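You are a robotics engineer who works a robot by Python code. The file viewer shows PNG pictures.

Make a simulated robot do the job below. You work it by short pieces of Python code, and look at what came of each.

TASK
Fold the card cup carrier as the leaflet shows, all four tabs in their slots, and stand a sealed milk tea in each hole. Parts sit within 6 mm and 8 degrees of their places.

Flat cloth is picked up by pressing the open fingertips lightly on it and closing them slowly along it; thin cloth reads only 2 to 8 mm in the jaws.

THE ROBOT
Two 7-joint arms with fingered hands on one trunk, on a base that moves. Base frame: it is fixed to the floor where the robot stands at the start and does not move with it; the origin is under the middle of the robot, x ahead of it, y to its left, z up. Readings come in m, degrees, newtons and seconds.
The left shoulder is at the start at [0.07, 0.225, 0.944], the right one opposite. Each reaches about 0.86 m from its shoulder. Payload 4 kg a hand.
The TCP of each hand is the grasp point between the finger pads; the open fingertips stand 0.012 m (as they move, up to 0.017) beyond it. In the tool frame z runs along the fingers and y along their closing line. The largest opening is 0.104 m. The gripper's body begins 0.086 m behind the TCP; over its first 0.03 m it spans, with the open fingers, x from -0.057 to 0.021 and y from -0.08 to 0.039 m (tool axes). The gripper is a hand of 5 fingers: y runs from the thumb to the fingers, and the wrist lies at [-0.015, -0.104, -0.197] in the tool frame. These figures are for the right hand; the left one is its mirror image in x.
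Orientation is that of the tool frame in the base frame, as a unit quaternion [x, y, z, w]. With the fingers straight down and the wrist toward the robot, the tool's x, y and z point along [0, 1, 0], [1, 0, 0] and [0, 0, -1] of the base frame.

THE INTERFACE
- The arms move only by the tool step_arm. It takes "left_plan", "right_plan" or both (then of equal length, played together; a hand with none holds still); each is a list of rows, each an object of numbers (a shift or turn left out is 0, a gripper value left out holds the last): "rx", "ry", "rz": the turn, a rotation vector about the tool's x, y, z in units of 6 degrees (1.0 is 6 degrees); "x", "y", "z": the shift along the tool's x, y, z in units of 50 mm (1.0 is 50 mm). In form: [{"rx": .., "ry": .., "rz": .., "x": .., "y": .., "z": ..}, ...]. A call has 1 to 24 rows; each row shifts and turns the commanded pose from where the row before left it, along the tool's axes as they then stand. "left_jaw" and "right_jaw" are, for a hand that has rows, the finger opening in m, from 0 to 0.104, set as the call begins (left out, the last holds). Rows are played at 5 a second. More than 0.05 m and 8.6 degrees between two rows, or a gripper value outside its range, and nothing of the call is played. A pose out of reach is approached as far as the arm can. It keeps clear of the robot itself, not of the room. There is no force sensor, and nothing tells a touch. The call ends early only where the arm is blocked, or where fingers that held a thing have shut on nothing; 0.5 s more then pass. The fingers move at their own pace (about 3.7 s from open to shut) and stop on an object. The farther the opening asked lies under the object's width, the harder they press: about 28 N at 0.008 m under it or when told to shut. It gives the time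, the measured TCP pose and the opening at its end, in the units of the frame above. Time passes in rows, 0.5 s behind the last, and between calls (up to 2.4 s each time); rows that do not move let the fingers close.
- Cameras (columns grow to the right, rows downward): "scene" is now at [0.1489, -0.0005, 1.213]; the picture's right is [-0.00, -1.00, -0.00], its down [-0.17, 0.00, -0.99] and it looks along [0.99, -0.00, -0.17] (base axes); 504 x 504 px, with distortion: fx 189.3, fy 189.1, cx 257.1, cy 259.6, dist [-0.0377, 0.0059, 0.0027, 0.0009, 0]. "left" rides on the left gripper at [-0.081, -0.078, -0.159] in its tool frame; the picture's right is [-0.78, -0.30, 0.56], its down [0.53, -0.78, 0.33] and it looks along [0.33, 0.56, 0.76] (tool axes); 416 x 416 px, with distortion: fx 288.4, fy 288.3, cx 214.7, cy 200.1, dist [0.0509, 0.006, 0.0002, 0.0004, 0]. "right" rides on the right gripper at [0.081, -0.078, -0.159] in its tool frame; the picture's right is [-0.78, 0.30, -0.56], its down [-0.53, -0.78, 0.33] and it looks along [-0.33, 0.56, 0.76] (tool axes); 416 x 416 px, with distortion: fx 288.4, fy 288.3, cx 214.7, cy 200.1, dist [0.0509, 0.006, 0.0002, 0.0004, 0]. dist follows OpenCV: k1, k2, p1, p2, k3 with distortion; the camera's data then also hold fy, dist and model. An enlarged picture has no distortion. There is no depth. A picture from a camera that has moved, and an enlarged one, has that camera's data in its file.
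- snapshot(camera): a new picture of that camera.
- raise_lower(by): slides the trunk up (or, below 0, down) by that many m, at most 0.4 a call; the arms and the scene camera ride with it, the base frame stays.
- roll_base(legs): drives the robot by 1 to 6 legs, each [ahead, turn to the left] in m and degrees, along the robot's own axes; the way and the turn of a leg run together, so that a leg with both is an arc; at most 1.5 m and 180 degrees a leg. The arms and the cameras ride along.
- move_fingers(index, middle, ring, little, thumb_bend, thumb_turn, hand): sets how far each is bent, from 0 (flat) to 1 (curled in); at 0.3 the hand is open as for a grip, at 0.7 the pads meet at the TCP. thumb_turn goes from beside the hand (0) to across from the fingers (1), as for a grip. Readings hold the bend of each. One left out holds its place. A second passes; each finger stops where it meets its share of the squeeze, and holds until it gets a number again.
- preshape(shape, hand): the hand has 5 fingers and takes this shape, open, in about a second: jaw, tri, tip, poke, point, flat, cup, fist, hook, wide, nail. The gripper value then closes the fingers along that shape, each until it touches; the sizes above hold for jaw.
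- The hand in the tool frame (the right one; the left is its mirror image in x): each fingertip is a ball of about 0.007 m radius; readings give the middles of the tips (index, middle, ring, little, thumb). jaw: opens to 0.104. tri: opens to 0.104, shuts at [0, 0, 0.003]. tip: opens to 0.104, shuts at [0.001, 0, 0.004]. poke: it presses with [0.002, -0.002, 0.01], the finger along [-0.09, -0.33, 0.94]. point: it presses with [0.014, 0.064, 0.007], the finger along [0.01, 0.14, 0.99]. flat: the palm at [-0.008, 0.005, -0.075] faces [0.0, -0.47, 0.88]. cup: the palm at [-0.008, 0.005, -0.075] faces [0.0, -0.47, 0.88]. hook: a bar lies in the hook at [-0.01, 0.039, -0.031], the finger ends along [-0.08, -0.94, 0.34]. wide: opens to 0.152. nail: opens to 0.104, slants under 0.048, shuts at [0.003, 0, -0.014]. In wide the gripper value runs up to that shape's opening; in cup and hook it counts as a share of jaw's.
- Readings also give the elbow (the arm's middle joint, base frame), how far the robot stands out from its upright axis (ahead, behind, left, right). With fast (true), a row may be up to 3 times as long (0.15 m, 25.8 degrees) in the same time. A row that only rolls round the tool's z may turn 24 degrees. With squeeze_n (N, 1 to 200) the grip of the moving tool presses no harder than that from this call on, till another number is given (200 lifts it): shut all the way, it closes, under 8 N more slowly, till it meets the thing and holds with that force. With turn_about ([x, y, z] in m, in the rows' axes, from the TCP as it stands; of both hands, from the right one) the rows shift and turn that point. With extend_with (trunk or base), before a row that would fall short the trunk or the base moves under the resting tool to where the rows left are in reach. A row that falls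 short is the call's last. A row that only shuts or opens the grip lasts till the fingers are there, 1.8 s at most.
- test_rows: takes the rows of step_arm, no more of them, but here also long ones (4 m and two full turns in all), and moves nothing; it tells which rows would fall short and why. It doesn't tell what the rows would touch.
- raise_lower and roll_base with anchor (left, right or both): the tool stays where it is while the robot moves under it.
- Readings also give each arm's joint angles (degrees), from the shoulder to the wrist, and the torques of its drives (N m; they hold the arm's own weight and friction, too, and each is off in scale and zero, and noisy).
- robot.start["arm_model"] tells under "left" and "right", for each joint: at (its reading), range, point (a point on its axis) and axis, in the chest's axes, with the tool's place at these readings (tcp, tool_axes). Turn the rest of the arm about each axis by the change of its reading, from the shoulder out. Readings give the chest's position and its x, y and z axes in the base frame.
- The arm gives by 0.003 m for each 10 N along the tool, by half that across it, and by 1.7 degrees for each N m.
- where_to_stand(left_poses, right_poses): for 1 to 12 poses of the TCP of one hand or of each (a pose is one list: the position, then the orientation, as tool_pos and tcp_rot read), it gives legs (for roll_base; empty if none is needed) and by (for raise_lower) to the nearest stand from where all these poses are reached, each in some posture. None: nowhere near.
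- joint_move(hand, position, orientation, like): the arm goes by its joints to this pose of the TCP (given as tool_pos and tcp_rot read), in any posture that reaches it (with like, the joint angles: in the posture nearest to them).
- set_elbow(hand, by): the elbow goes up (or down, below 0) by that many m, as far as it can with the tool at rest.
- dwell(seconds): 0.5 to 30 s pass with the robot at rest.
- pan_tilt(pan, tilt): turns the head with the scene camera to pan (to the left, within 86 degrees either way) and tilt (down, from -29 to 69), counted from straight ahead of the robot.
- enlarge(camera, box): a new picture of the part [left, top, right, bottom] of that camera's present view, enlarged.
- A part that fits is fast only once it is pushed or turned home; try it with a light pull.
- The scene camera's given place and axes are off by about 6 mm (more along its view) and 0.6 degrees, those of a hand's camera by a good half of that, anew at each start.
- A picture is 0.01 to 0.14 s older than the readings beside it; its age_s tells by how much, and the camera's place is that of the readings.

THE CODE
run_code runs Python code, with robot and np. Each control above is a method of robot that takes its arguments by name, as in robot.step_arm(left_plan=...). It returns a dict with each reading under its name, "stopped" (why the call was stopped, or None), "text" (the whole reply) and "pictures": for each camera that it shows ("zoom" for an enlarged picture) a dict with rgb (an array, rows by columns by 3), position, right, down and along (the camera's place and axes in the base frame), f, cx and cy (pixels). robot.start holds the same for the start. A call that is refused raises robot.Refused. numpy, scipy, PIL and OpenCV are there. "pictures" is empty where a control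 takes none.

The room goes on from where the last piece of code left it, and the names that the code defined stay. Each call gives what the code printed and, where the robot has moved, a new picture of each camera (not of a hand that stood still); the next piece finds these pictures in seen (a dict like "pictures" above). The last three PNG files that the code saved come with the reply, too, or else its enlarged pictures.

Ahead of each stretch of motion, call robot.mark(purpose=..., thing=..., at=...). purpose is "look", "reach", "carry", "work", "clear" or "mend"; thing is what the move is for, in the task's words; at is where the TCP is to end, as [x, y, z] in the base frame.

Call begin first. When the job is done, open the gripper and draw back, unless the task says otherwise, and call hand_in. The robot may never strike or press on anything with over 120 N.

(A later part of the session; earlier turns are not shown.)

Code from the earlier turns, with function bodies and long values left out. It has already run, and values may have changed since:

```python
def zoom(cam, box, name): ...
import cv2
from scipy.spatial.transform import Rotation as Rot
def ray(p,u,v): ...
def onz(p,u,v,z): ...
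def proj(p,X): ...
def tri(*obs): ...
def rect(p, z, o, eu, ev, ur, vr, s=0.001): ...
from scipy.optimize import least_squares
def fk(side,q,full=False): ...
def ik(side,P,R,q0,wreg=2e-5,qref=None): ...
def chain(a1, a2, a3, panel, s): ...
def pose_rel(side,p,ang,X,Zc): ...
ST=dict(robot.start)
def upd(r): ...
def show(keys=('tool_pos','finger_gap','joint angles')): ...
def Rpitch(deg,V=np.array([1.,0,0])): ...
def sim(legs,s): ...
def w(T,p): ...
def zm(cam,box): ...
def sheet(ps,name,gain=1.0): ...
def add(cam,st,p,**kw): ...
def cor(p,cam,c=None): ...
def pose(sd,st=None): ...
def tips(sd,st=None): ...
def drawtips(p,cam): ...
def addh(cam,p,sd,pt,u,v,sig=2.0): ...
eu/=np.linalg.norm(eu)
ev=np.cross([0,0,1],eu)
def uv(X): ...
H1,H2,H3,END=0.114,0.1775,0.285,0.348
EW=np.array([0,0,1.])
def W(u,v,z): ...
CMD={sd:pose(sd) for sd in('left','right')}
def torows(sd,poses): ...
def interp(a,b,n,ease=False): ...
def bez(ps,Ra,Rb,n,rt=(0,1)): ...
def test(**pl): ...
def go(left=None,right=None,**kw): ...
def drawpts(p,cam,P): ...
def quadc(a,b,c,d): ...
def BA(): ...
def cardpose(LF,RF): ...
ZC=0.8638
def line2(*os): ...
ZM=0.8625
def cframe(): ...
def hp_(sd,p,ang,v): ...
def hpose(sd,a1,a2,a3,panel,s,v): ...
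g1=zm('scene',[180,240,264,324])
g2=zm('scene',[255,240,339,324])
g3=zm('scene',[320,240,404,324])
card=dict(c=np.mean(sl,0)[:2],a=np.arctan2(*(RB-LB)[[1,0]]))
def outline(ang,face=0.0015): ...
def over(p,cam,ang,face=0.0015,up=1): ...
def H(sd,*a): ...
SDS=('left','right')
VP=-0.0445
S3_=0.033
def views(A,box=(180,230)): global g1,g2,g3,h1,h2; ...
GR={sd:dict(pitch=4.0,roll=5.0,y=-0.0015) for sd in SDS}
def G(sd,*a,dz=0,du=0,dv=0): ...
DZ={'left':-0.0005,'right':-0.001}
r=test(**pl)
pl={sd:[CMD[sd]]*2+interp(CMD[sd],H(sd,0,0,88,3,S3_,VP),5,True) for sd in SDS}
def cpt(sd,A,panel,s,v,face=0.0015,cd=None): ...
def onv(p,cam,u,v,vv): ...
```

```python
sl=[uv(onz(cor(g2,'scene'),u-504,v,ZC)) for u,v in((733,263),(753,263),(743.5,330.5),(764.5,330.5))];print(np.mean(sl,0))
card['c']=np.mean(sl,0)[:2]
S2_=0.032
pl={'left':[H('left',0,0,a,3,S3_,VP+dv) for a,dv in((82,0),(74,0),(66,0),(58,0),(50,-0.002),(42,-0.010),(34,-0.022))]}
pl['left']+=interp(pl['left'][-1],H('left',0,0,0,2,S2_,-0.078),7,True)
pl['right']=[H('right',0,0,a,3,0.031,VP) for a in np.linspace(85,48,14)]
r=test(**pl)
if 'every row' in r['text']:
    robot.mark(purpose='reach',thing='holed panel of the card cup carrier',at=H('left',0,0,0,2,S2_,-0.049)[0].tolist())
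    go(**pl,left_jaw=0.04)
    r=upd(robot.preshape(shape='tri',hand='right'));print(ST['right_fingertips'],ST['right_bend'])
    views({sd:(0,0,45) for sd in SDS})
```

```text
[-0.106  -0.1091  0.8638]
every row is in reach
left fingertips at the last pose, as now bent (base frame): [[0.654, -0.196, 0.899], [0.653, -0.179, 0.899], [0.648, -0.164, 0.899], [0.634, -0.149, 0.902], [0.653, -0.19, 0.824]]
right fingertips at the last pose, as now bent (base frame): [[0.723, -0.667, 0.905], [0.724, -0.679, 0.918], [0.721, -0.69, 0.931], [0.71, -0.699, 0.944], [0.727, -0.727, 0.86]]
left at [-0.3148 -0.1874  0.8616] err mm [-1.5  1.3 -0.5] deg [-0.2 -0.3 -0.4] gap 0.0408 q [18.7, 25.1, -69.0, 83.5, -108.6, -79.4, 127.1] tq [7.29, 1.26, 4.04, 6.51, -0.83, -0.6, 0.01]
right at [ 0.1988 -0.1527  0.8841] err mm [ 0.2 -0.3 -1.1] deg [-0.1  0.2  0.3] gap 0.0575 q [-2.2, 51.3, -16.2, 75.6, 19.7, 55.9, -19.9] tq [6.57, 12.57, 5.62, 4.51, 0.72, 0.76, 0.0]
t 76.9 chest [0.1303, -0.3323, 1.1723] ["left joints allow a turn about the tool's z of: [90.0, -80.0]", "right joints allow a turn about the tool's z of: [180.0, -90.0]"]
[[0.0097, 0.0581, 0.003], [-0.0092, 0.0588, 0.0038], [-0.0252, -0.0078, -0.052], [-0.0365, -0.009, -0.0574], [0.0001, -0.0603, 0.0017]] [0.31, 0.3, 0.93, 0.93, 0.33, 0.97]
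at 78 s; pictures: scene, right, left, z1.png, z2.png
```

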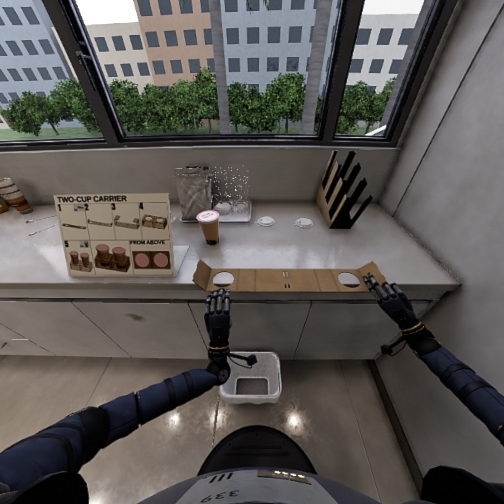

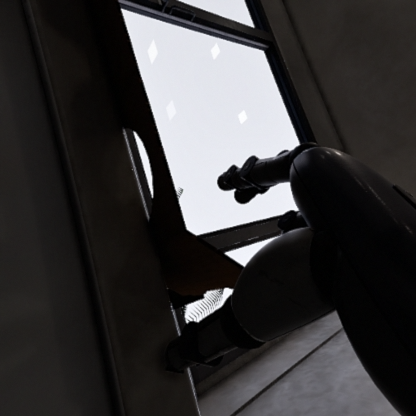

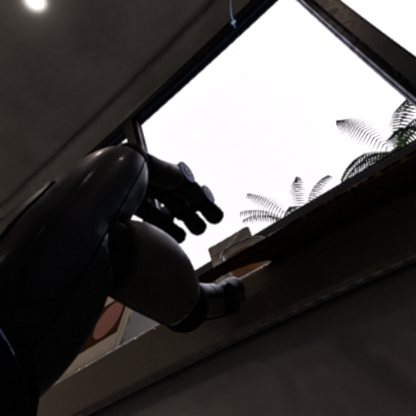

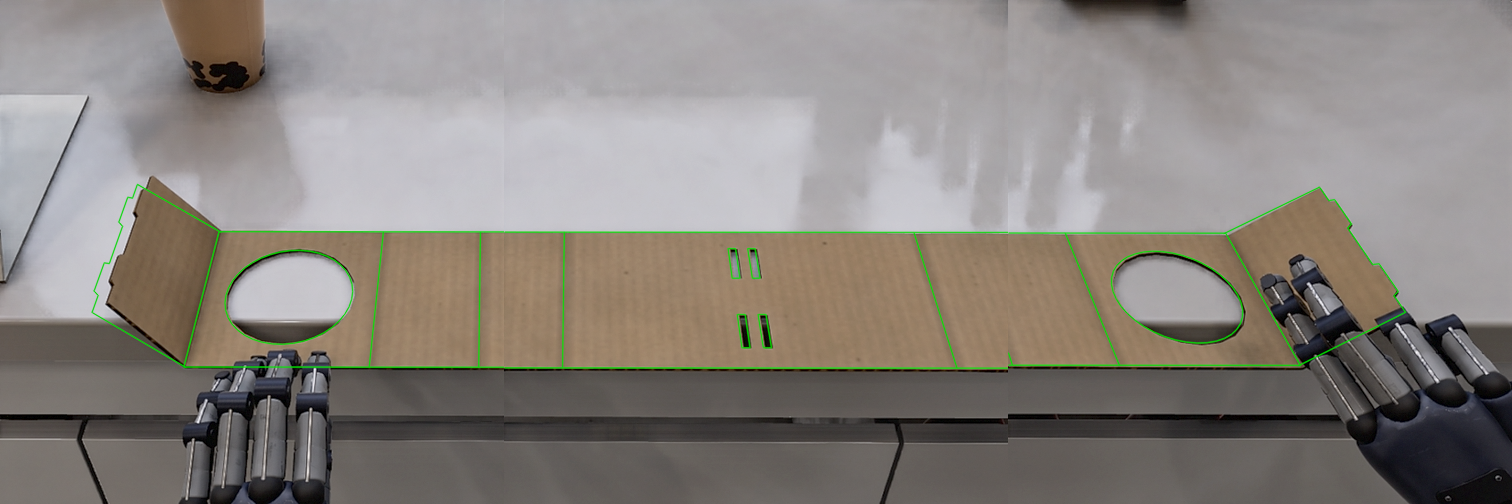

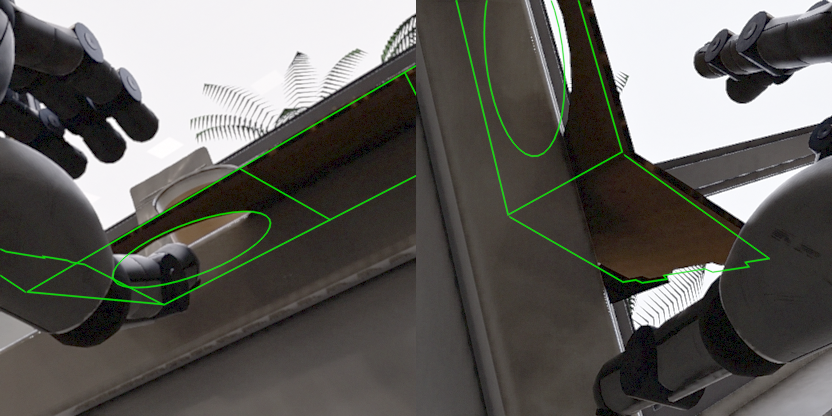

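```python
GR['left']=dict(pitch=4.0,roll=4.0,y=-0.002);GR['right']=dict(pitch=3.0,roll=1.0,y=-0.001)
OFF={'left':-0.0028*eu+0.0015*ev+0.0003*EW,'right':0.0017*eu+0.0003*ev-0.0003*EW}
VT=-0.0485;S3_=0.030
go(interp(CMD['left'],G('left',0,0,0,2,S2_,VT),5,True),interp(CMD['right'],G('right',0,0,46,3,S3_,VP),5,True),right_jaw=0.04)
go(**{sd:[CMD[sd]] for sd in SDS},left_jaw=0,right_jaw=0,squeeze_n=25)
for sd in SDS:print(ST[sd+'_fingertips'],ST[sd+'_bend'])
views({'left':(0,0,56),'right':(0,0,46)})
```

```text
left at [-0.3131 -0.1592  0.8644] err mm [-0.7  1.   0.2] deg [-0.4 -0.4 -0.4] gap 0.0408 q [21.0, 25.8, -67.9, 84.4, -104.7, -72.6, 123.2] tq [8.33, 0.88, 4.63, 6.47, -0.86, -0.77, 0.08]
right at [ 0.1987 -0.1531  0.8846] err mm [ 1.  -0.8 -0.5] deg [-0.  -0.3  0.1] gap 0.0369 q [-4.7, 51.0, -13.9, 79.2, 21.8, 51.3, -21.8] tq [6.27, 11.25, 5.59, 4.31, 0.6, 0.89, 0.01]
t 79.3 chest [0.1303, -0.3323, 1.1723] ["left joints allow a turn about the tool's z of: [80.0, -100.0]", "right joints allow a turn about the tool's z of: [180.0, -80.0]"]
left at [-0.3133 -0.1594  0.8647] err mm [-0.9  0.8  0.5] deg [-0.3 -0.5 -0.3] gap 0.0 q [21.0, 25.8, -67.9, 84.3, -104.7, -72.6, 123.2] tq [7.89, 1.26, 4.0, 5.98, -0.77, -0.55, 0.09]
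right at [ 0.1969 -0.1539  0.8859] err mm [-0.7 -1.6  0.8] deg [-0.  -0.4  0.1] gap 0.0001 q [-4.7, 51.0, -14.0, 79.2, 21.7, 51.4, -21.7] tq [7.08, 12.07, 5.3, 4.15, 0.51, 0.94, 0.06]
t 81.6 chest [0.1301, -0.3322, 1.1723] ["left joints allow a turn about the tool's z of: [80.0, -100.0]", "right joints allow a turn about the tool's z of: [180.0, -80.0]"]
[[-0.0066, 0.0042, 0.0034], [0.01, 0.0041, 0.0034], [0.0278, 0.0022, 0.0007], [0.0428, 0.0015, -0.0122], [-0.0009, -0.0079, 0.0031]] [0.7, 0.71, 0.71, 0.72, 0.69, 1.0]
[[0.0071, 0.0027, 0.0033], [-0.0085, 0.0037, 0.0025], [-0.0248, -0.0076, -0.06], [-0.0362, -0.0073, -0.0664], [-0.0003, -0.0077, 0.0017]] [0.7, 0.71, 0.98, 0.99, 0.68, 1.0]
at 82 s; pictures: scene, right, left, z1.png, z2.png
```

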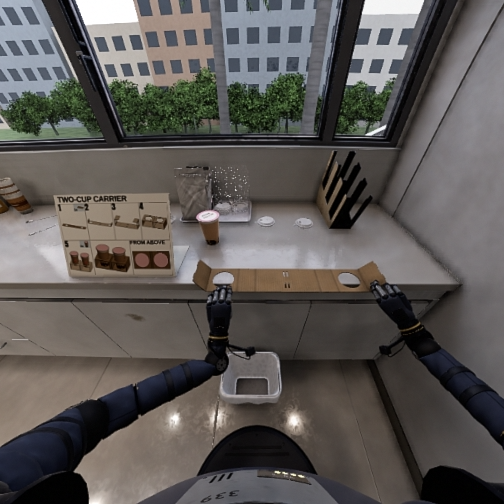

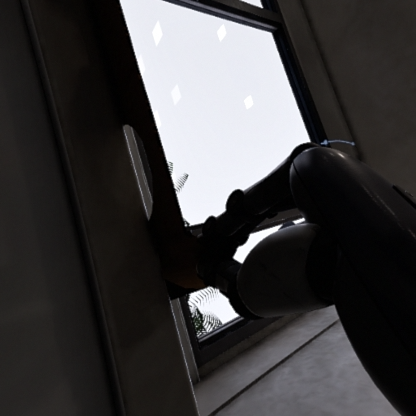

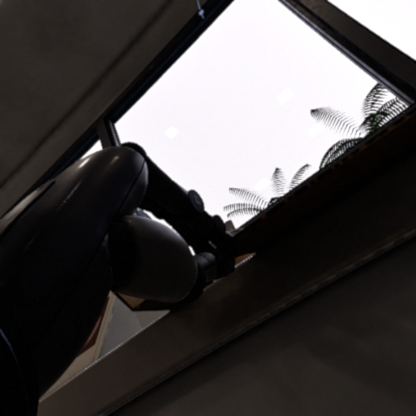

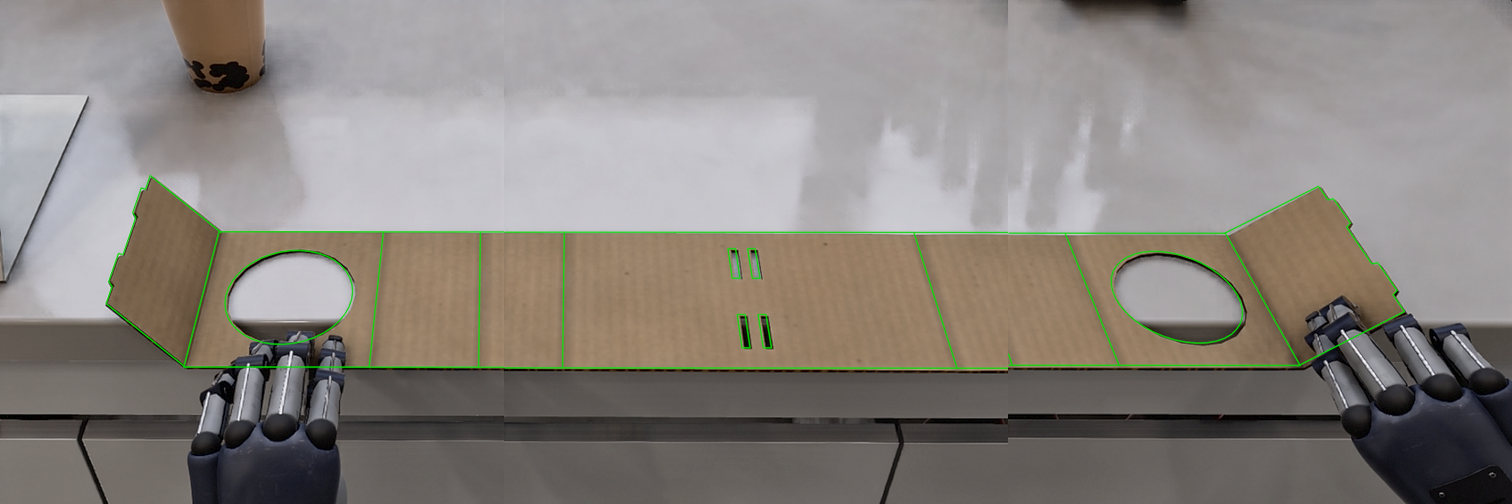

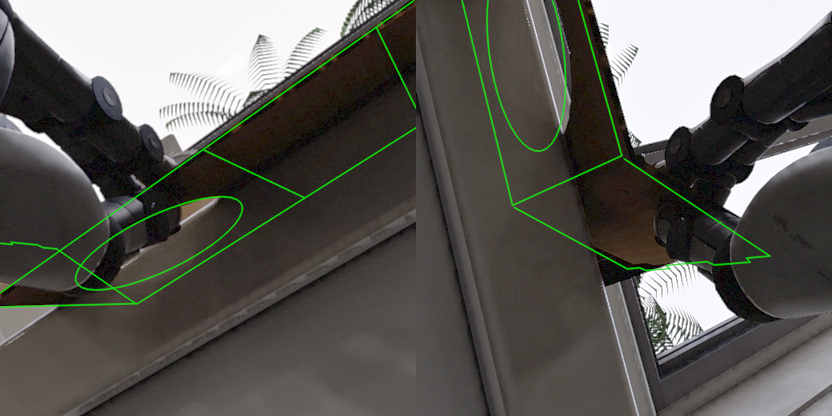

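```python
c_old=card['c'].copy();card['c']=c_old+[0,0.012]
GR['right']['roll']=5
seq=[(0,0,a) for a in (50,57,64,71,78,85)]+[(0,2,90)]+[(0,a,90) for a in np.linspace(9,90,12)]
dvs=[-0.012*max(0,1-(i+1)/6) for i in range(len(seq))]
pr=[G('right',*a,3,S3_,VP,dv=d) for a,d in zip(seq,dvs)];plf=[G('left',0,0,0,2,S2_,VT,dv=d) for d in dvs]
ext=[G('right',a,90,90,3,S3_,VP) for a in (20,40,60,75,90)]
r=test(left=plf+[plf[-1]]*5,right=pr+ext)
```

```text
every row is in reach
left fingertips at the last pose, as now bent (base frame): [[0.695, -0.194, 0.867], [0.694, -0.178, 0.869], [0.689, -0.16, 0.868], [0.675, -0.147, 0.869], [0.693, -0.189, 0.856]]
right fingertips at the last pose, as now bent (base frame): [[0.714, -0.402, 0.906], [0.714, -0.404, 0.89], [0.648, -0.402, 0.871], [0.643, -0.404, 0.86], [0.711, -0.392, 0.896]]
at 82 s; pictures: scene
```

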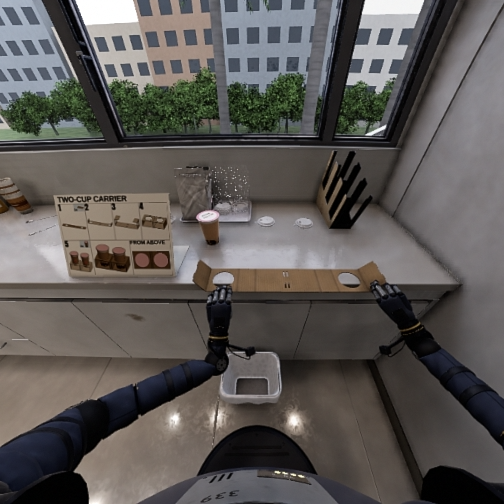

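```python
robot.mark(purpose='work',thing='fold the right half of the card cup carrier (step 3)',at=pr[-1][0].tolist())
go(plf,pr)
for sd in SDS:print(ST[sd+'_fingertips'],ST[sd+'_bend'])
views({'left':(0,0,56),'right':(0,90,90)},(0,220))
```

```text
left at [-0.314  -0.1474  0.8655] err mm [-1.5  0.8  1.3] deg [-0.1 -0.2  0.1] gap 0.0 q [22.2, 25.0, -67.6, 82.3, -104.4, -71.9, 123.9] tq [8.93, 0.48, 4.31, 6.06, -0.74, -0.62, 0.15]
right at [ 0.039  -0.1433  0.9714] err mm [-1.1 -2.2  2.1] deg [ 0.  -0.1  0.2] gap 0.0001 q [65.5, 62.2, -85.3, 127.8, 14.4, -69.7, -101.9] tq [10.85, 3.29, 6.38, 2.15, -0.71, 0.17, -0.05]
t 86.3 chest [0.1296, -0.3335, 1.1731] ["left joints allow a turn about the tool's z of: [80.0, -100.0]", "right joints allow a turn about the tool's z of: [220.0, -100.0]"]
[[-0.006, 0.0036, 0.0035], [0.0099, 0.0029, 0.0041], [0.0275, 0.0024, 0.0004], [0.0428, 0.0015, -0.0122], [-0.0009, -0.0079, 0.0031]] [0.7, 0.71, 0.71, 0.72, 0.69, 1.0]
[[0.0086, 0.0021, 0.0038], [-0.0098, 0.0025, 0.0036], [-0.0249, -0.0041, -0.0654], [-0.037, -0.0059, -0.07], [-0.0018, -0.0089, 0.0018]] [0.71, 0.71, 1.0, 1.0, 0.68, 1.0]
at 86 s; pictures: scene, right, left, z1.png, z2.png
```

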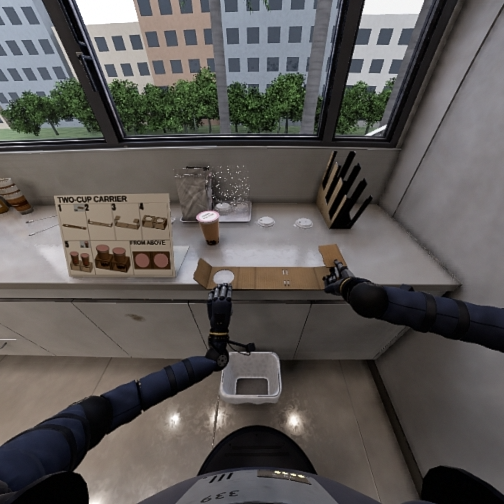

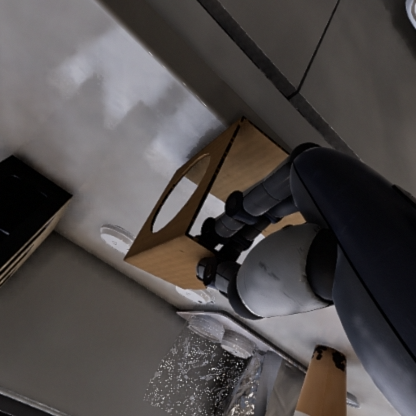

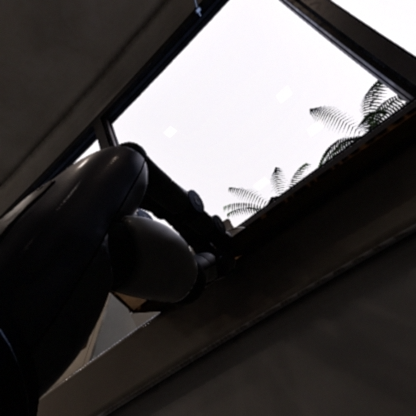

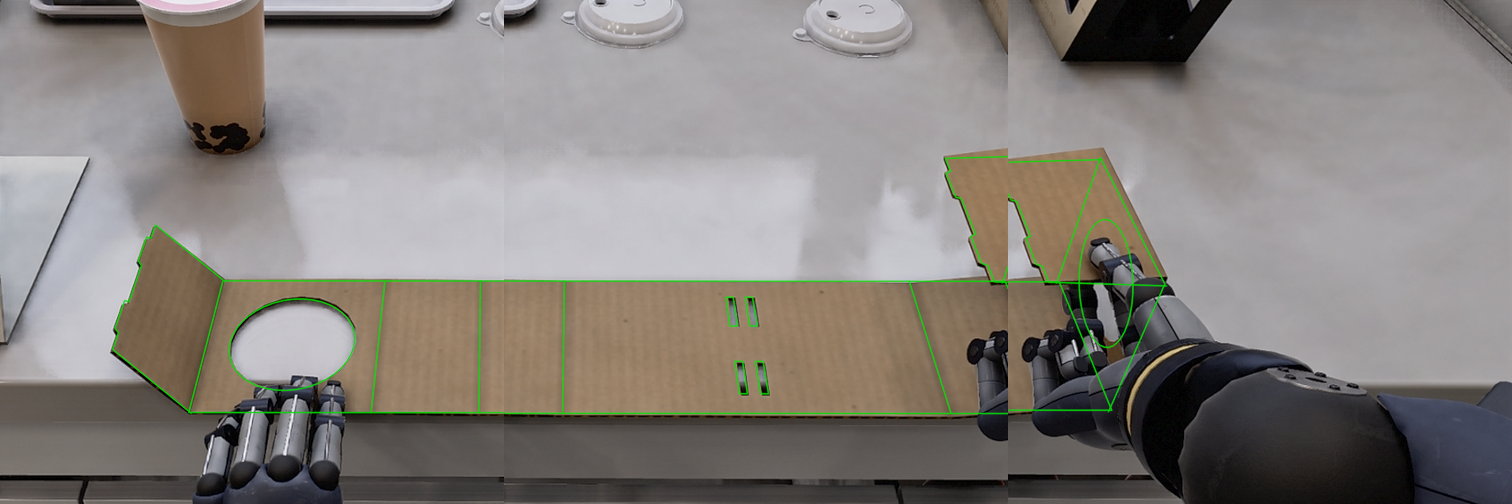

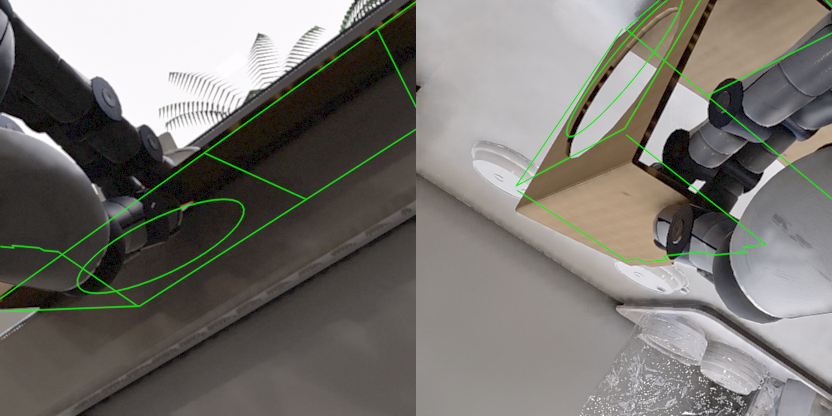

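```python
def FP(sd,u,w,ang,s,v):
    # hand pose that puts the flap's shoulder line at (|u|,w) with the flap at absolute angle ang
    a=np.radians(ang);p=np.array([u,w])-(END-H3-s)*np.array([np.cos(a),np.sin(a)])
    P,R=hp_(sd,p,a,v);g=GR[sd];sg=1 if sd=='left' else -1
    R2=R@Rot.from_euler('z',sg*g['roll'],degrees=True).as_matrix()@Rot.from_euler('x',g['pitch'],degrees=True).as_matrix()
    return P-g['y']*R[:,1]-OFF[sd],R2
GR['right'].update(roll=-2,y=-0.003);OFF['right']=0.0005*eu-0.001*ev+0.001*EW
ts=np.linspace(0,1,15)[1:];ts=0.1+0.9*ts
pr=[G('right',90*t,90-6*t**2,90+6*t**2,3,S3_,VP) for t in ts]
r=test(right=pr)
if 'every row' in r['text']:
    robot.mark(purpose='work',thing='fold the right half of the card cup carrier, tabs into slots (step 4)',at=G('right',90,90,90,3,S3_,VP)[0].tolist())
    go(right=pr)
    print(ST['right_fingertips'])
    A={'left':(0,0,56),'right':(90,84,96)}
    g2=zm('scene',[255,230,339,314]);h2=zm('right',[110,150,330,370]);sheet([g2,over(g2,'scene',A,-0.0015),over(h2,'right',A,-0.0015)],'z1.png',1.5)
```

```text
every row is in reach
right fingertips at the last pose, as now bent (base frame): [[0.716, -0.406, 0.916], [0.715, -0.406, 0.897], [0.646, -0.408, 0.882], [0.642, -0.406, 0.87], [0.713, -0.395, 0.906]]
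right at [-0.0946 -0.1413  0.9121] err mm [ 1.5 -0.7  5.9] deg [-0.6  0.8 -0. ] gap 0.0001 q [89.3, -2.4, -145.8, 96.5, 33.7, -115.4, -112.0] tq [13.34, -5.9, 5.08, 1.1, -1.46, 0.37, -0.5]
t 89.6 chest [0.1299, -0.3324, 1.172] ["right joints allow a turn about the tool's z of: [170.0, 0.0]"]
[[0.0095, 0.0066, 0.0049], [-0.009, 0.0024, 0.0036], [-0.0249, -0.0041, -0.0654], [-0.037, -0.0059, -0.07], [0.0032, -0.0072, 0.0024]]
at 90 s; pictures: scene, right, left, z1.png
```

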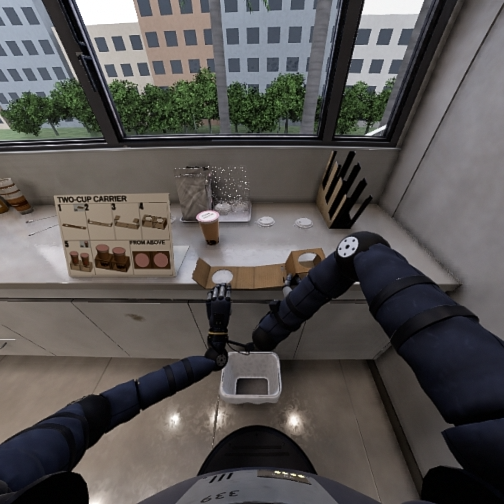

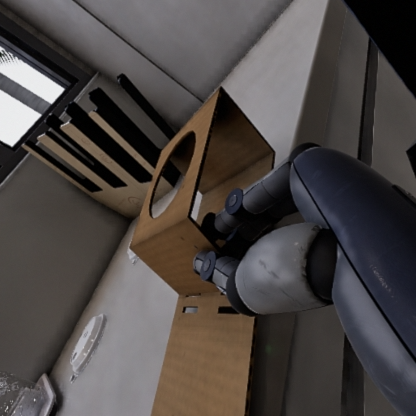

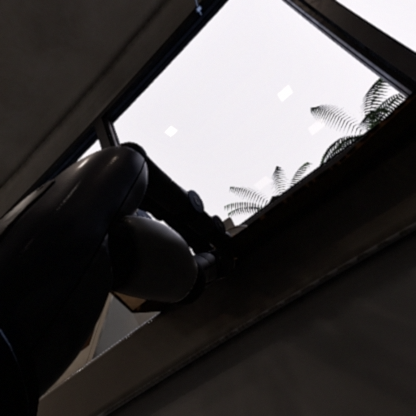

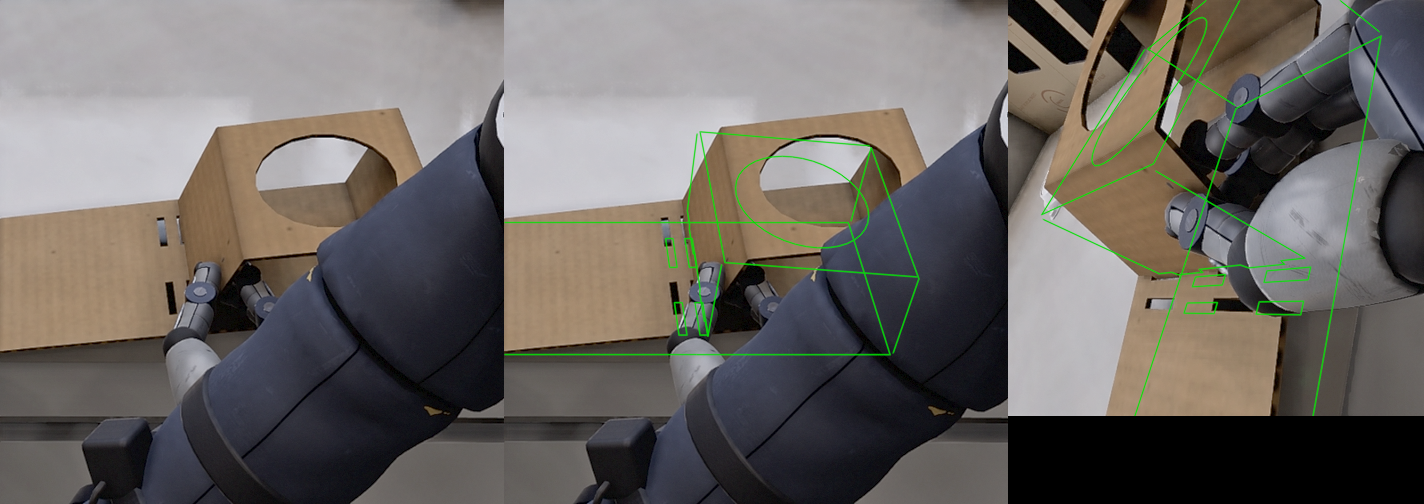

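```python
def upz(p,k=2):
    q=dict(p);q['rgb']=cv2.resize(p['rgb'],None,fx=k,fy=k,interpolation=cv2.INTER_CUBIC);q['f']=p['f']*k;q['cx']=(p['cx']+.5)*k-.5;q['cy']=(p['cy']+.5)*k-.5;return q
h2=zm('right',[165,255,245,335]);g2=zm('scene',[270,250,312,292]);h3=zm('right',[100,70,350,320])
sheet([upz(h2),upz(h3)],'z1.png',1.6);sheet([upz(g2)],'z2.png',1.4)
def tochest(P,R,dz=0):
    Rc=np.array(ST['chest axes']).T;return Rc.T@(P-np.array(ST['chest position'])-[0,0,dz]),Rc.T@R
def family(sd,P,R,dz=0,q0=None,n=10,step=10,j=2):
    Pc,Rc=tochest(P,R,dz);q=np.array(ST[sd+'_joint angles'] if q0 is None else q0,float)
    for i in range(n):
        def f(x):
            p,r=fk(sd,x);return np.r_[p-Pc,0.2*Rot.from_matrix(r@Rc.T).as_rotvec(),0.01*(x[j]-q[j])]
        s=least_squares(f,q,x_scale=30);q=s.x.copy();print('  ',q.round(0),round(s.cost,6),fk(sd,q,True)[2][3].round(2));q[j]+=step
for dz in(0,-0.15):
    print(dz);family('right',*FP('right',0.0063,0,285,S3_,VP),dz=dz,n=9,step=15)
```

```text
0
   [  83.   -3. -146.   90.   25. -122. -128.] 0.0 [ 0.39 -0.2  -0.06]
   [  74.    8. -131.   90.    2. -125. -145.] 0.0 [ 0.38 -0.25 -0.11]
   [  63.   14. -116.   90.  -19. -123. -161.] 0.0 [ 0.36 -0.29 -0.15]
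   [  52.   18. -101.   90.  -37. -117. -173.] 0.0 [ 0.32 -0.31 -0.2 ]
   [  41.   19.  -86.   90.  -51. -109. -182.] 0.0 [ 0.28 -0.31 -0.24]
   [  30.   16.  -71.   90.  -64. -100. -188.] 0.0 [ 0.23 -0.3  -0.28]
   [  19.   11.  -56.   90.  -76.  -88. -193.] 0.0 [ 0.19 -0.27 -0.31]
   [   9.    2.  -41.   90.  -88.  -74. -195.] 0.0 [ 0.14 -0.23 -0.32]
   [   1.  -10.  -26.   90. -104.  -59. -193.] 0.0 [ 0.09 -0.16 -0.32]
-0.15
   [ 111.   -6. -146.  110.   44. -117. -125.] 0.0 [ 0.38 -0.18  0.1 ]
   [  99.    9. -131.  110.   20. -128. -145.] 0.0 [ 0.4  -0.26  0.04]
   [  85.   17. -116.  110.   -4. -130. -166.] 0.0 [ 0.39 -0.31 -0.04]
   [  72.   22. -101.  110.  -24. -127. -184.] 0.0 [ 0.37 -0.33 -0.1 ]
   [  58.   22.  -86.  110.  -40. -119. -198.] 0.0 [ 0.34 -0.33 -0.17]
   [  44.   20.  -71.  110.  -54. -109. -208.] 0.0 [ 0.29 -0.32 -0.22]
   [  30.   13.  -56.  110.  -65.  -96. -216.] 0.0 [ 0.24 -0.28 -0.28]
   [  17.    1.  -41.  110.  -77.  -78. -222.] 0.0 [ 0.18 -0.22 -0.31]
   [   5.  -17.  -26.  110.  -91.  -56. -225.] 0.0 [ 0.12 -0.12 -0.31]
at 90 s; pictures: z1.png, z2.png
```

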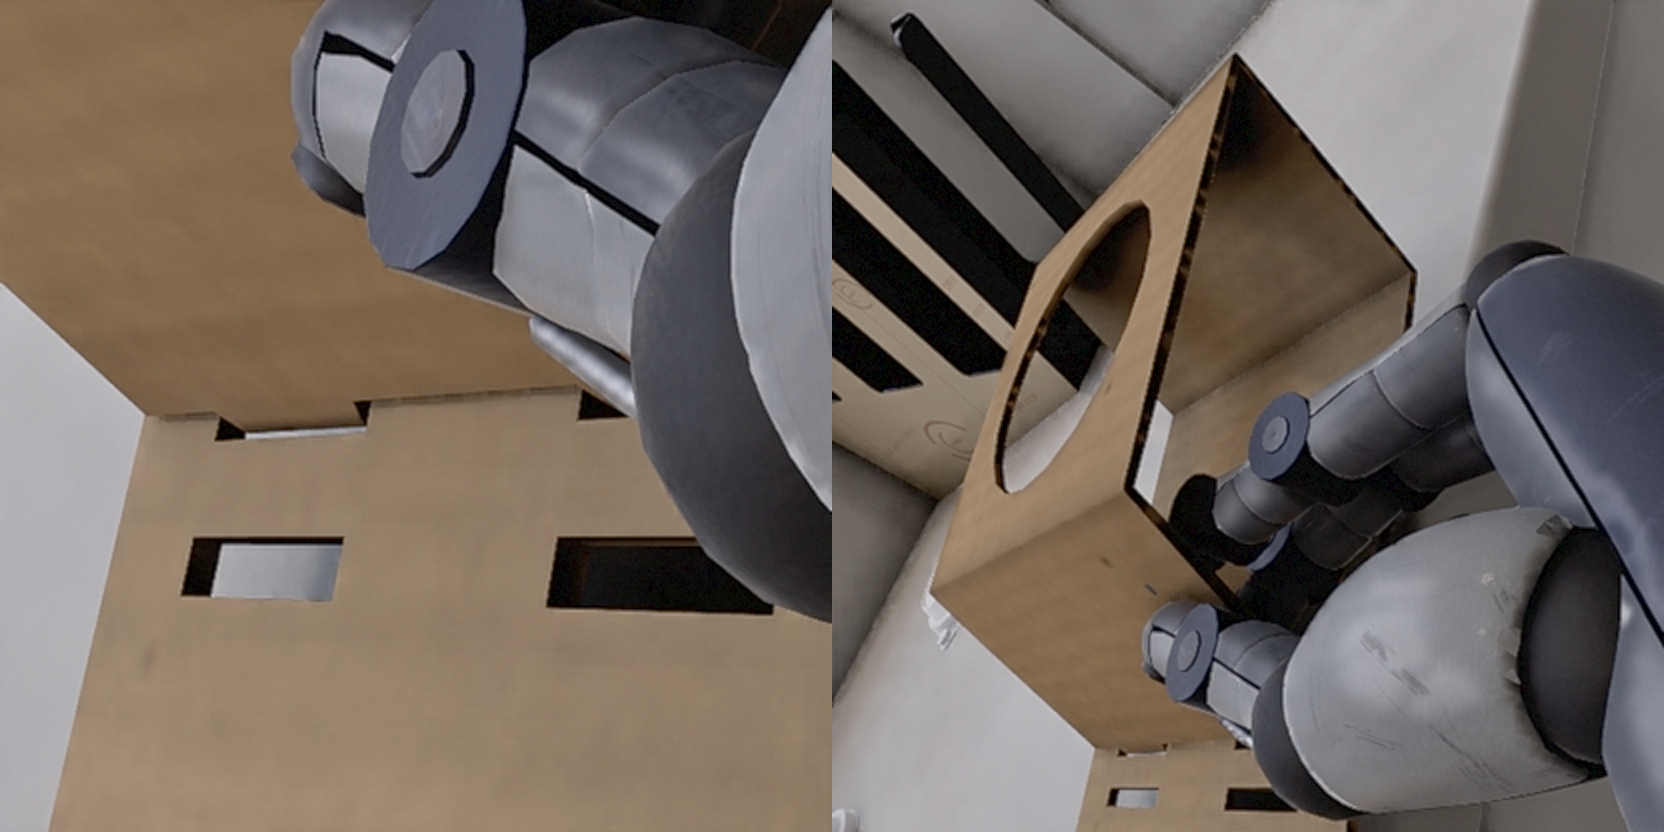

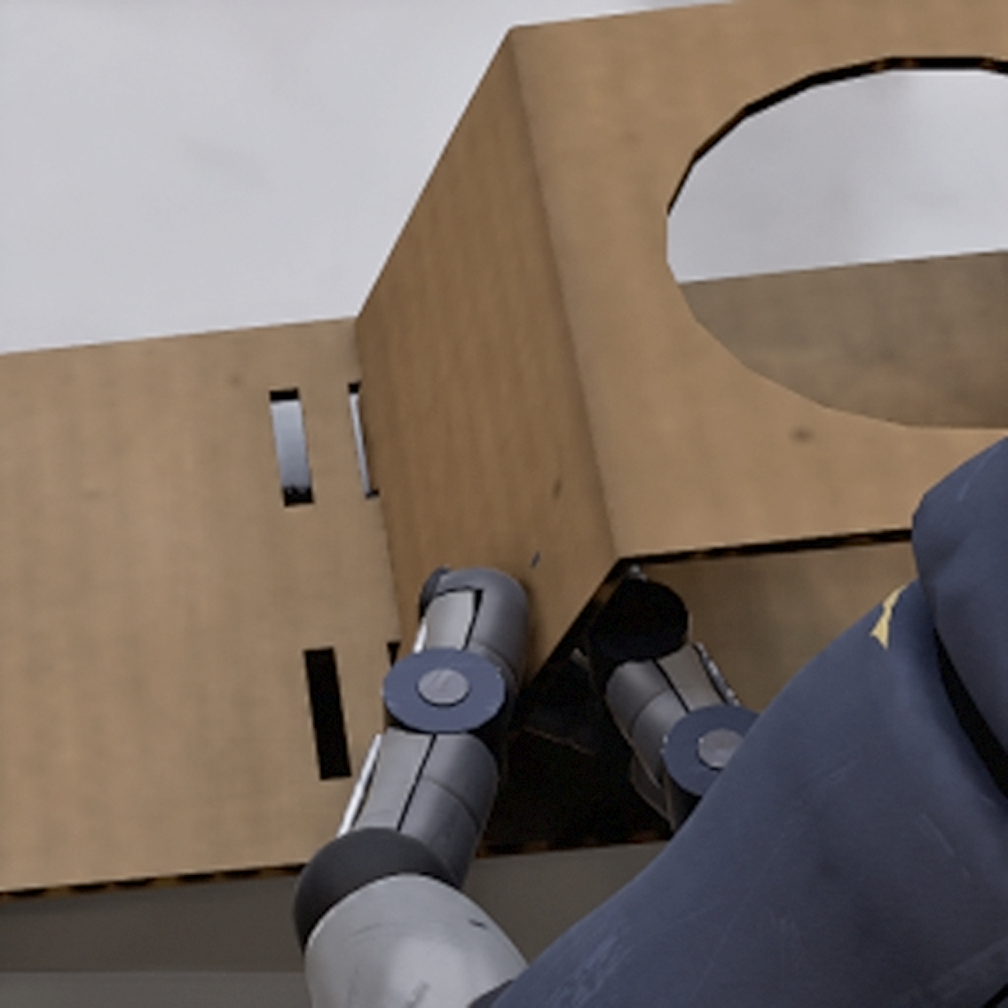

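```python
def cc(X):
    O,U,V=cframe();return (np.array([(X-O)@U,(X-O)@V,X[2]-ZM])*1000).round(1)
G2=cor(upz(g2),'scene');H3_=cor(upz(h3),'right');H2_=cor(upz(h2),'right')
for nm,o in dict(h3f=[(G2,620,558),(H3_,293,488)],h3r=[(G2,511,30),(H3_,99,594)],shr=[(G2,356,319),(H2_,146,416)],sl=[(G2,291,447),(H2_,263,568)]).items():
    X,e=tri(*o);print(nm,cc(X),round(e[0],4))
for nm,a in dict(h3f=(620,558,-.056),h3r=(511,30,.056),shr=(356,319,.0532),slr=(291,447,.028),slf=(327,713,-.028)).items():print(nm,onv(upz(g2),'scene',*a))
print('h2f',onv(upz(h3),'right',403,53,-.056),'h1f',onv(upz(h3),'right',585,272,-.056),'h3f',onv(upz(h3),'right',293,488,-.056))
print('tcp',cc(pose('right')[0]),[cc(t) for t in tips('right')],'cmd',cc(CMD['right'][0]))
for dz in(0,0.1,0.18):
    for ang in (272,280,288):
        print(dz,ang,end='');family('right',*FP('right',0.0063,0,ang,S3_,VP),dz=dz,n=1)
```

```text
h3f [ 18.7 -56.2  79.5] 0.0009
h3r [19.1 54.9 80.2] 0.0007
shr [ 1.  53.5 21.3] 0.0006
sl [-11.8  26.3  19. ] 0.0005
h3f [19.6492 78.5609]
h3r [20.0141 79.1263]
shr [ 1.6181 21.4019]
slr [-10.9801  17.221 ]
slf [-11.1307  16.8334]
h2f [125.7006  94.948 ] h1f [105.8263  33.1197] h3f [17.7624 79.8698]
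tcp [ 11.1 -44.2  49.6] [array([ 17.8, -39.2,  58.9]), array([ 13.1, -40.4,  40.6]), array([   8.9, -109.4,   23.8]), array([   6.8, -113.9,   11.7]), array([  3.9, -42.2,  53.1])] cmd [  9.6 -43.5  43.7]
0 272   [  86.   -2. -146.   94.   31. -116. -115.] 0.0 [ 0.4  -0.2  -0.04]
0 280   [  84.   -3. -146.   92.   28. -119. -123.] 0.0 [ 0.4  -0.2  -0.05]
0 288   [  82.   -3. -146.   89.   23. -123. -132.] 0.0 [ 0.39 -0.2  -0.06]
0.1 272   [  69.   -3. -146.   74.   21. -111. -117.] 0.0 [ 0.37 -0.2  -0.13]
0.1 280   [  67.   -4. -146.   71.   18. -114. -125.] 0.0 [ 0.37 -0.19 -0.14]
0.1 288   [  64.   -4. -146.   68.   14. -116. -133.] 0.0 [ 0.36 -0.19 -0.16]
0.18 272   [  54.   -7. -146.   51.   15. -102. -119.] 0.0 [ 0.32 -0.18 -0.21]
0.18 280   [  51.   -8. -146.   45.   12. -103. -126.] 0.0 [ 0.31 -0.17 -0.22]
0.18 288   [  48.   -9. -146.   39.    8. -104. -134.] 0.0 [ 0.3  -0.16 -0.23]
at 90 s; pictures: none, as the robot has not moved
```

```python
# grip as measured: flap mid-plane shoulder at (2.6,20.9) mm, angle 253
P,R=pose('right');O,U,V=cframe();a=np.radians(253);t=np.array([np.cos(a),np.sin(a)]);n=np.array([-t[1],t[0]])
d=cc(P)[[0,2]]-np.array([2.6,20.9]);print('s',63+d@t,'y',-(d@n),'hand roll',np.degrees(np.arctan2(-R[:,1]@U,R[2,1]))%360)
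GR['right'].update(roll=15,y=-(d@n)/1000);S3_=(63+d@t)/1000
for du in(0,0.04,0.07,0.1):
    for ang in (270,276):
        P,R=FP('right',0.0063+du,0.0015,ang,S3_,VP);print(du,ang,end='');family('right',P,R,n=2,step=8)
```

```text
s 33.06889401371762 y 0.2624774998567553 hand roll 268.0257151144853
0 270   [  82.   -2. -146.   90.   23. -122. -130.] 0.0 [ 0.39 -0.2  -0.06]
   [  77.    4. -138.   90.   10. -125. -139.] 0.0 [ 0.39 -0.24 -0.09]
0 276   [  80.   -1. -146.   89.   19. -124. -137.] 0.0 [ 0.39 -0.21 -0.07]
   [  76.    4. -138.   89.    6. -126. -146.] 0.0 [ 0.39 -0.24 -0.09]
0.04 270   [  82.    5. -146.   94.   17. -122. -131.] 0.0 [ 0.39 -0.24 -0.06]
   [  77.   11. -138.   94.    5. -124. -140.] 0.0 [ 0.39 -0.28 -0.09]
0.04 276   [  81.    5. -146.   93.   13. -125. -137.] 0.0 [ 0.39 -0.24 -0.07]
   [  76.   11. -138.   93.    1. -126. -146.] 0.0 [ 0.38 -0.28 -0.09]
0.07 270   [  82.   11. -146.   97.   12. -122. -131.] 0.0 [ 0.39 -0.27 -0.06]
   [  77.   16. -138.   97.    1. -123. -140.] 0.0 [ 0.38 -0.3  -0.08]
0.07 276   [  81.   11. -146.   95.    9. -124. -138.] 0.0 [ 0.39 -0.27 -0.07]
   [  76.   16. -138.   95.   -3. -124. -147.] 0.0 [ 0.38 -0.3  -0.09]
0.1 270   [  82.   16. -146.   98.    7. -121. -132.] 0.0 [ 0.38 -0.3  -0.06]
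   [  77.   21. -138.   98.   -3. -121. -141.] 0.0 [ 0.37 -0.33 -0.08]
0.1 276   [  81.   16. -146.   97.    4. -123. -138.] 0.0 [ 0.38 -0.3  -0.07]
   [  76.   21. -138.   97.   -7. -123. -147.] 0.0 [ 0.37 -0.33 -0.09]
at 90 s; pictures: none, as the robot has not moved
```

```python
def TP(sd,u,w,roll,v,pitch):
    P,R=hp_(sd,np.array([u,w])/1000,np.radians(roll),v);return P-OFF[sd],R@Rot.from_euler('x',pitch,degrees=True).as_matrix()
pr=[TP('right',u,w,267,VP,3) for u,w in((11,41),(12.5,36),(12.5,31.5),(11,29.5),(8.5,29.3),(6,29.3))]
r=test(right=pr)
if 'every row' in r['text']:
    go(right=pr);print(ST['right_fingertips'],cc(pose('right')[0]))
    A={'left':(0,0,56),'right':(90,90,90)}
    h2=zm('right',[165,235,265,335]);g2=zm('scene',[262,240,332,310]);h3=zm('right',[100,70,350,320])
    sheet([upz(h2),over(upz(h3),'right',A,-0.0015)],'z1.png',1.6);sheet([over(upz(g2),'scene',A,-0.0015)],'z2.png',1.4)
```

```text
every row is in reach
right fingertips at the last pose, as now bent (base frame): [[0.717, -0.406, 0.901], [0.715, -0.402, 0.884], [0.645, -0.403, 0.866], [0.641, -0.401, 0.855], [0.713, -0.393, 0.896]]
right at [-0.0945 -0.1404  0.8943] err mm [5.8 0.2 3.5] deg [-0.9  0.9 -0.2] gap 0.0001 q [86.7, -1.9, -145.0, 94.1, 32.0, -115.4, -112.5] tq [12.19, -9.31, 6.59, 2.06, -2.32, 1.15, -0.73]
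t 91.3 chest [0.1292, -0.3332, 1.1705] ["right joints allow a turn about the tool's z of: [170.0, 0.0]"]
[[0.0105, 0.0088, 0.006], [-0.0085, 0.0027, 0.0039], [-0.0249, -0.0041, -0.0654], [-0.037, -0.0059, -0.07], [0.0035, -0.0059, 0.0017]] [ 11.3 -43.4  31.8]
at 91 s; pictures: scene, right, z1.png, z2.png
```

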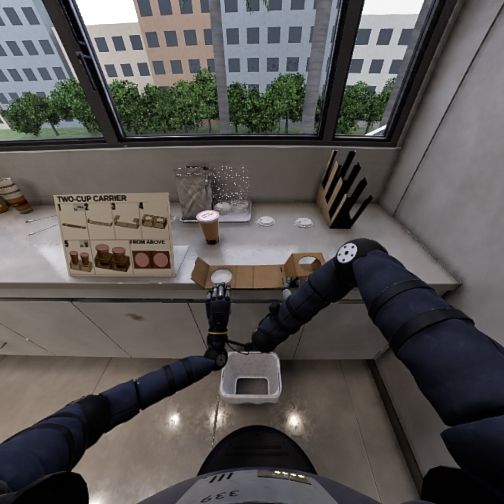

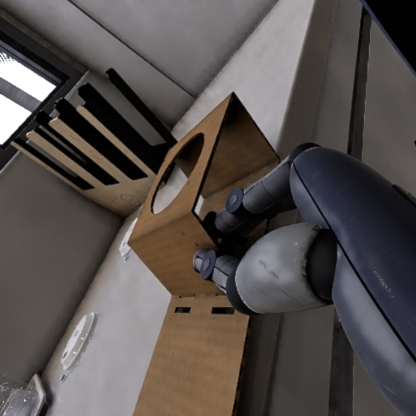

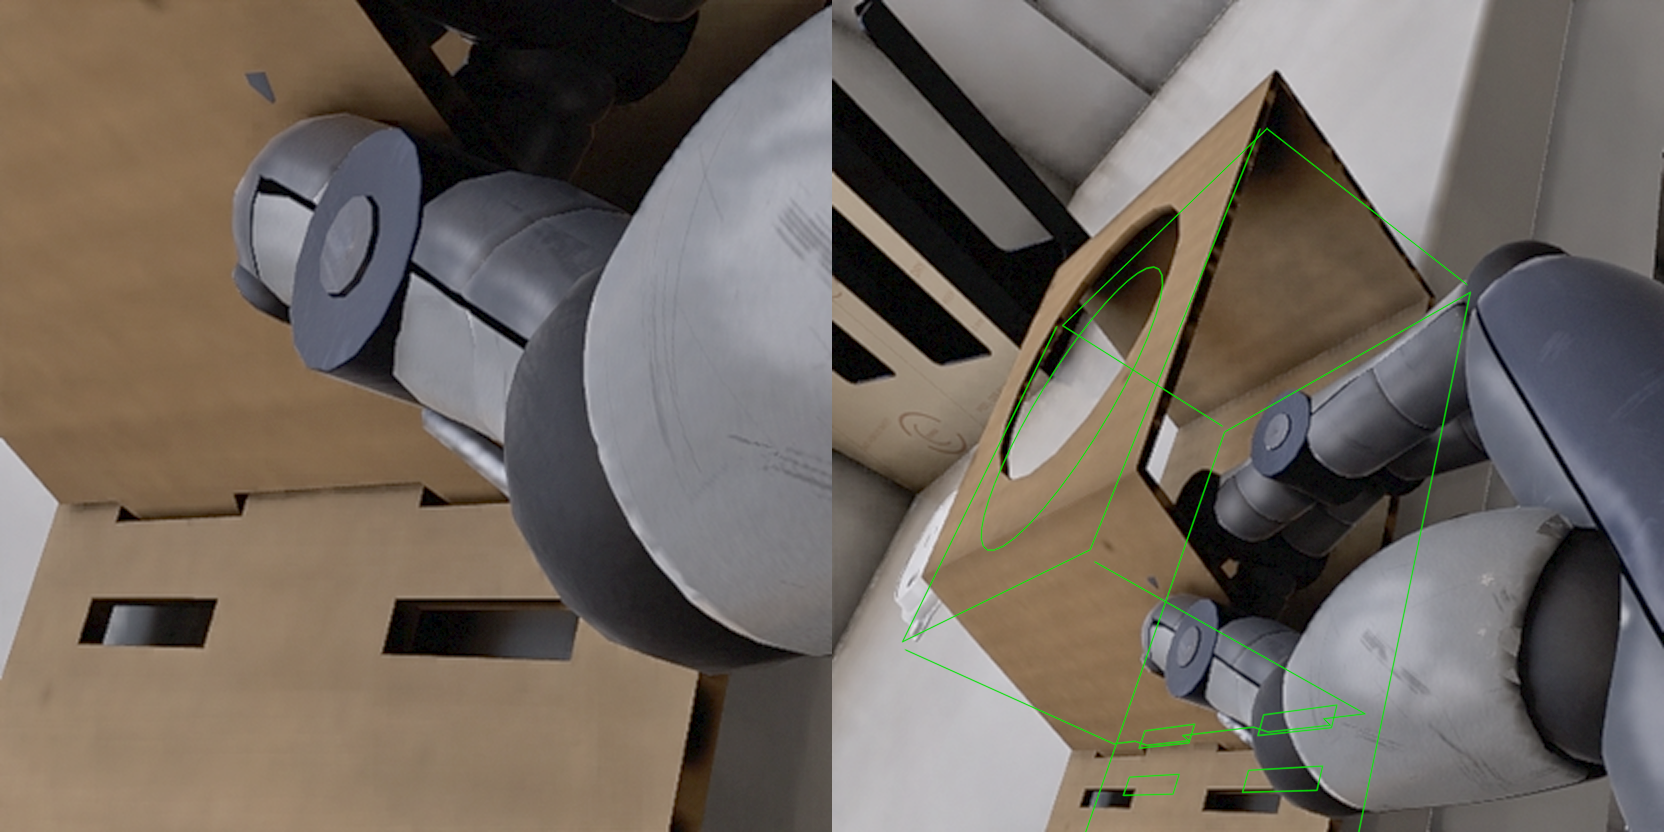

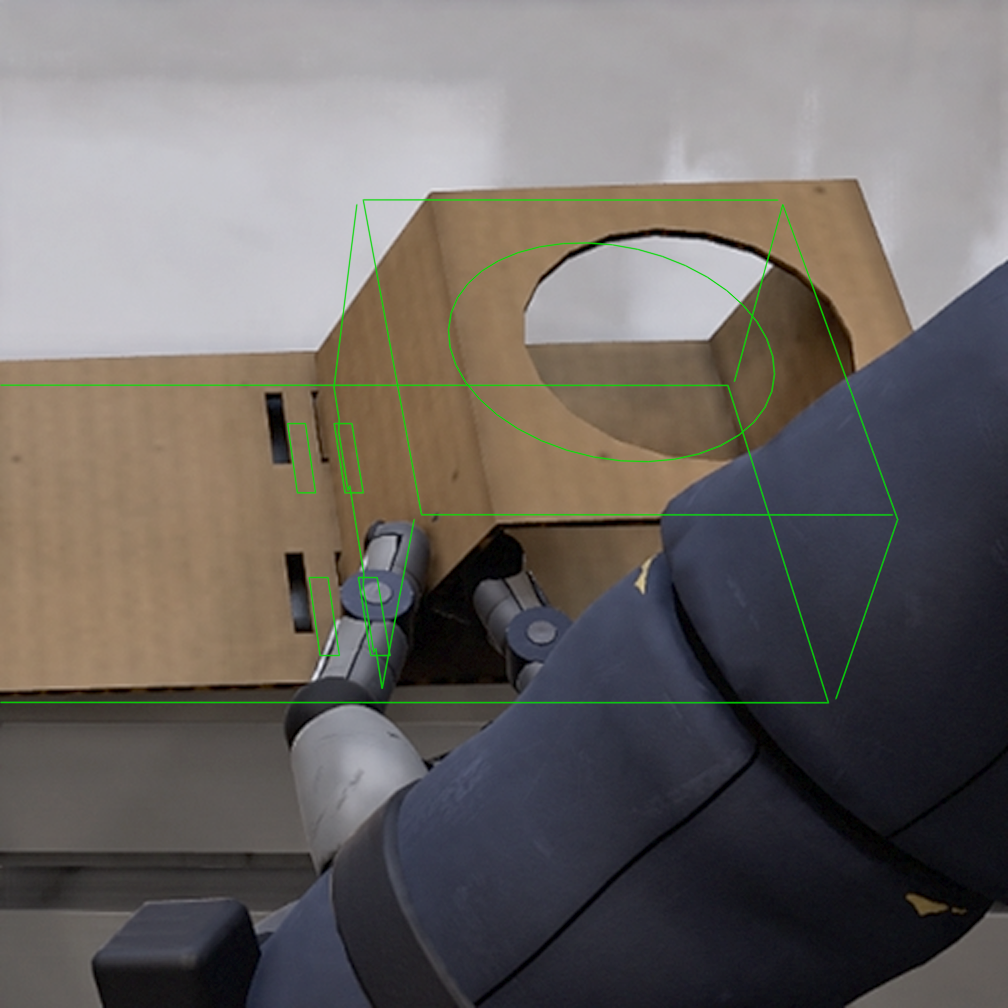

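```python
print(cc(pose('left')[0]),cc(CMD['left'][0]),ST['left_joint torques'],ST['left_fingertips'],ST['chest axes'],ST['right_elbow'],ST['head pan, tilt'])
g1=zm('scene',[185,240,269,324]);g3=zm('scene',[205,290,305,390])
sheet([over(g1,'scene',A),g3],'z1.png',1.8)
G2=cor(upz(g2),'scene');H3_=cor(upz(h3),'right');H2_=cor(upz(h2),'right')
for nm,o in dict(h3f=[(G2,497,522),(H3_,305,470)],h3r=[(G2,430,193),(H3_,91,574)],shr=[(G2,315,353),(H2_,61,504)],sl=[(G2,278,428),(H2_,148,623)],slf=[(G2,299,593),(H2_,481,629)],h2r=[(G2,856,180),(H3_,228,267)]).items():
    X,e=tri(*o);print(nm,cc(X),round(e[0],4))
print('h2f',onv(upz(h3),'right',444,71,-.056),'h1f',onv(upz(h3),'right',603,298,-.056))
print([cc(t) for t in tips('right')])
Pf,Rf=fk('right',ST['right_joint angles']);print(Pf,tochest(*pose('right'))[0],tochest(*CMD['right'])[0])
h1=zm('left',[116,60,416,360]);sheet([over(upz(h1),'left',A,-0.0015)],'z2.png',2.5)
```

```text
[-214.4  -49.     1.8] [-206.7  -50.     1.7] [9.38, -4.4, 0.85, 8.77, -2.07, 1.57, 0.62] [[-0.006, 0.0036, 0.0035], [0.0123, 0.0044, 0.0043], [0.0274, 0.0016, 0.0001], [0.0428, 0.0015, -0.0122], [0.0011, -0.0083, 0.003]] [[0.9962, 0.0867, 0.0006], [-0.0867, 0.9962, 0.0004], [-0.0006, -0.0004, 1.0]] [0.5445, -0.4986, 1.1352] [0.0, 41.9]
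h3f [ 24.2 -55.7  62.2] 0.0001
h3r [23.8 54.6 68.2] 0.0004
shr [-0.5 56.9  9.6] 0.0
sl [-12.9  30.3   7.2] 0.0
slf [-12.9 -26.1   4.9] 0.0001
h2r [132.4  54.3  72.7] 0.0003
h2f [133.0721  66.5314] h1f [104.7561   8.2748]
[array([ 20.4, -37.2,  42. ]), array([ 13.4, -39.2,  23.2]), array([   8.3, -108.5,    6. ]), array([   6.1, -112.9,   -6.1]), array([  5.5, -41.9,  35.6])]
[ 0.575  -0.1242 -0.2756] [ 0.5749 -0.1238 -0.2765] [ 0.5748 -0.118  -0.28  ]
at 91 s; pictures: z1.png, z2.png
```

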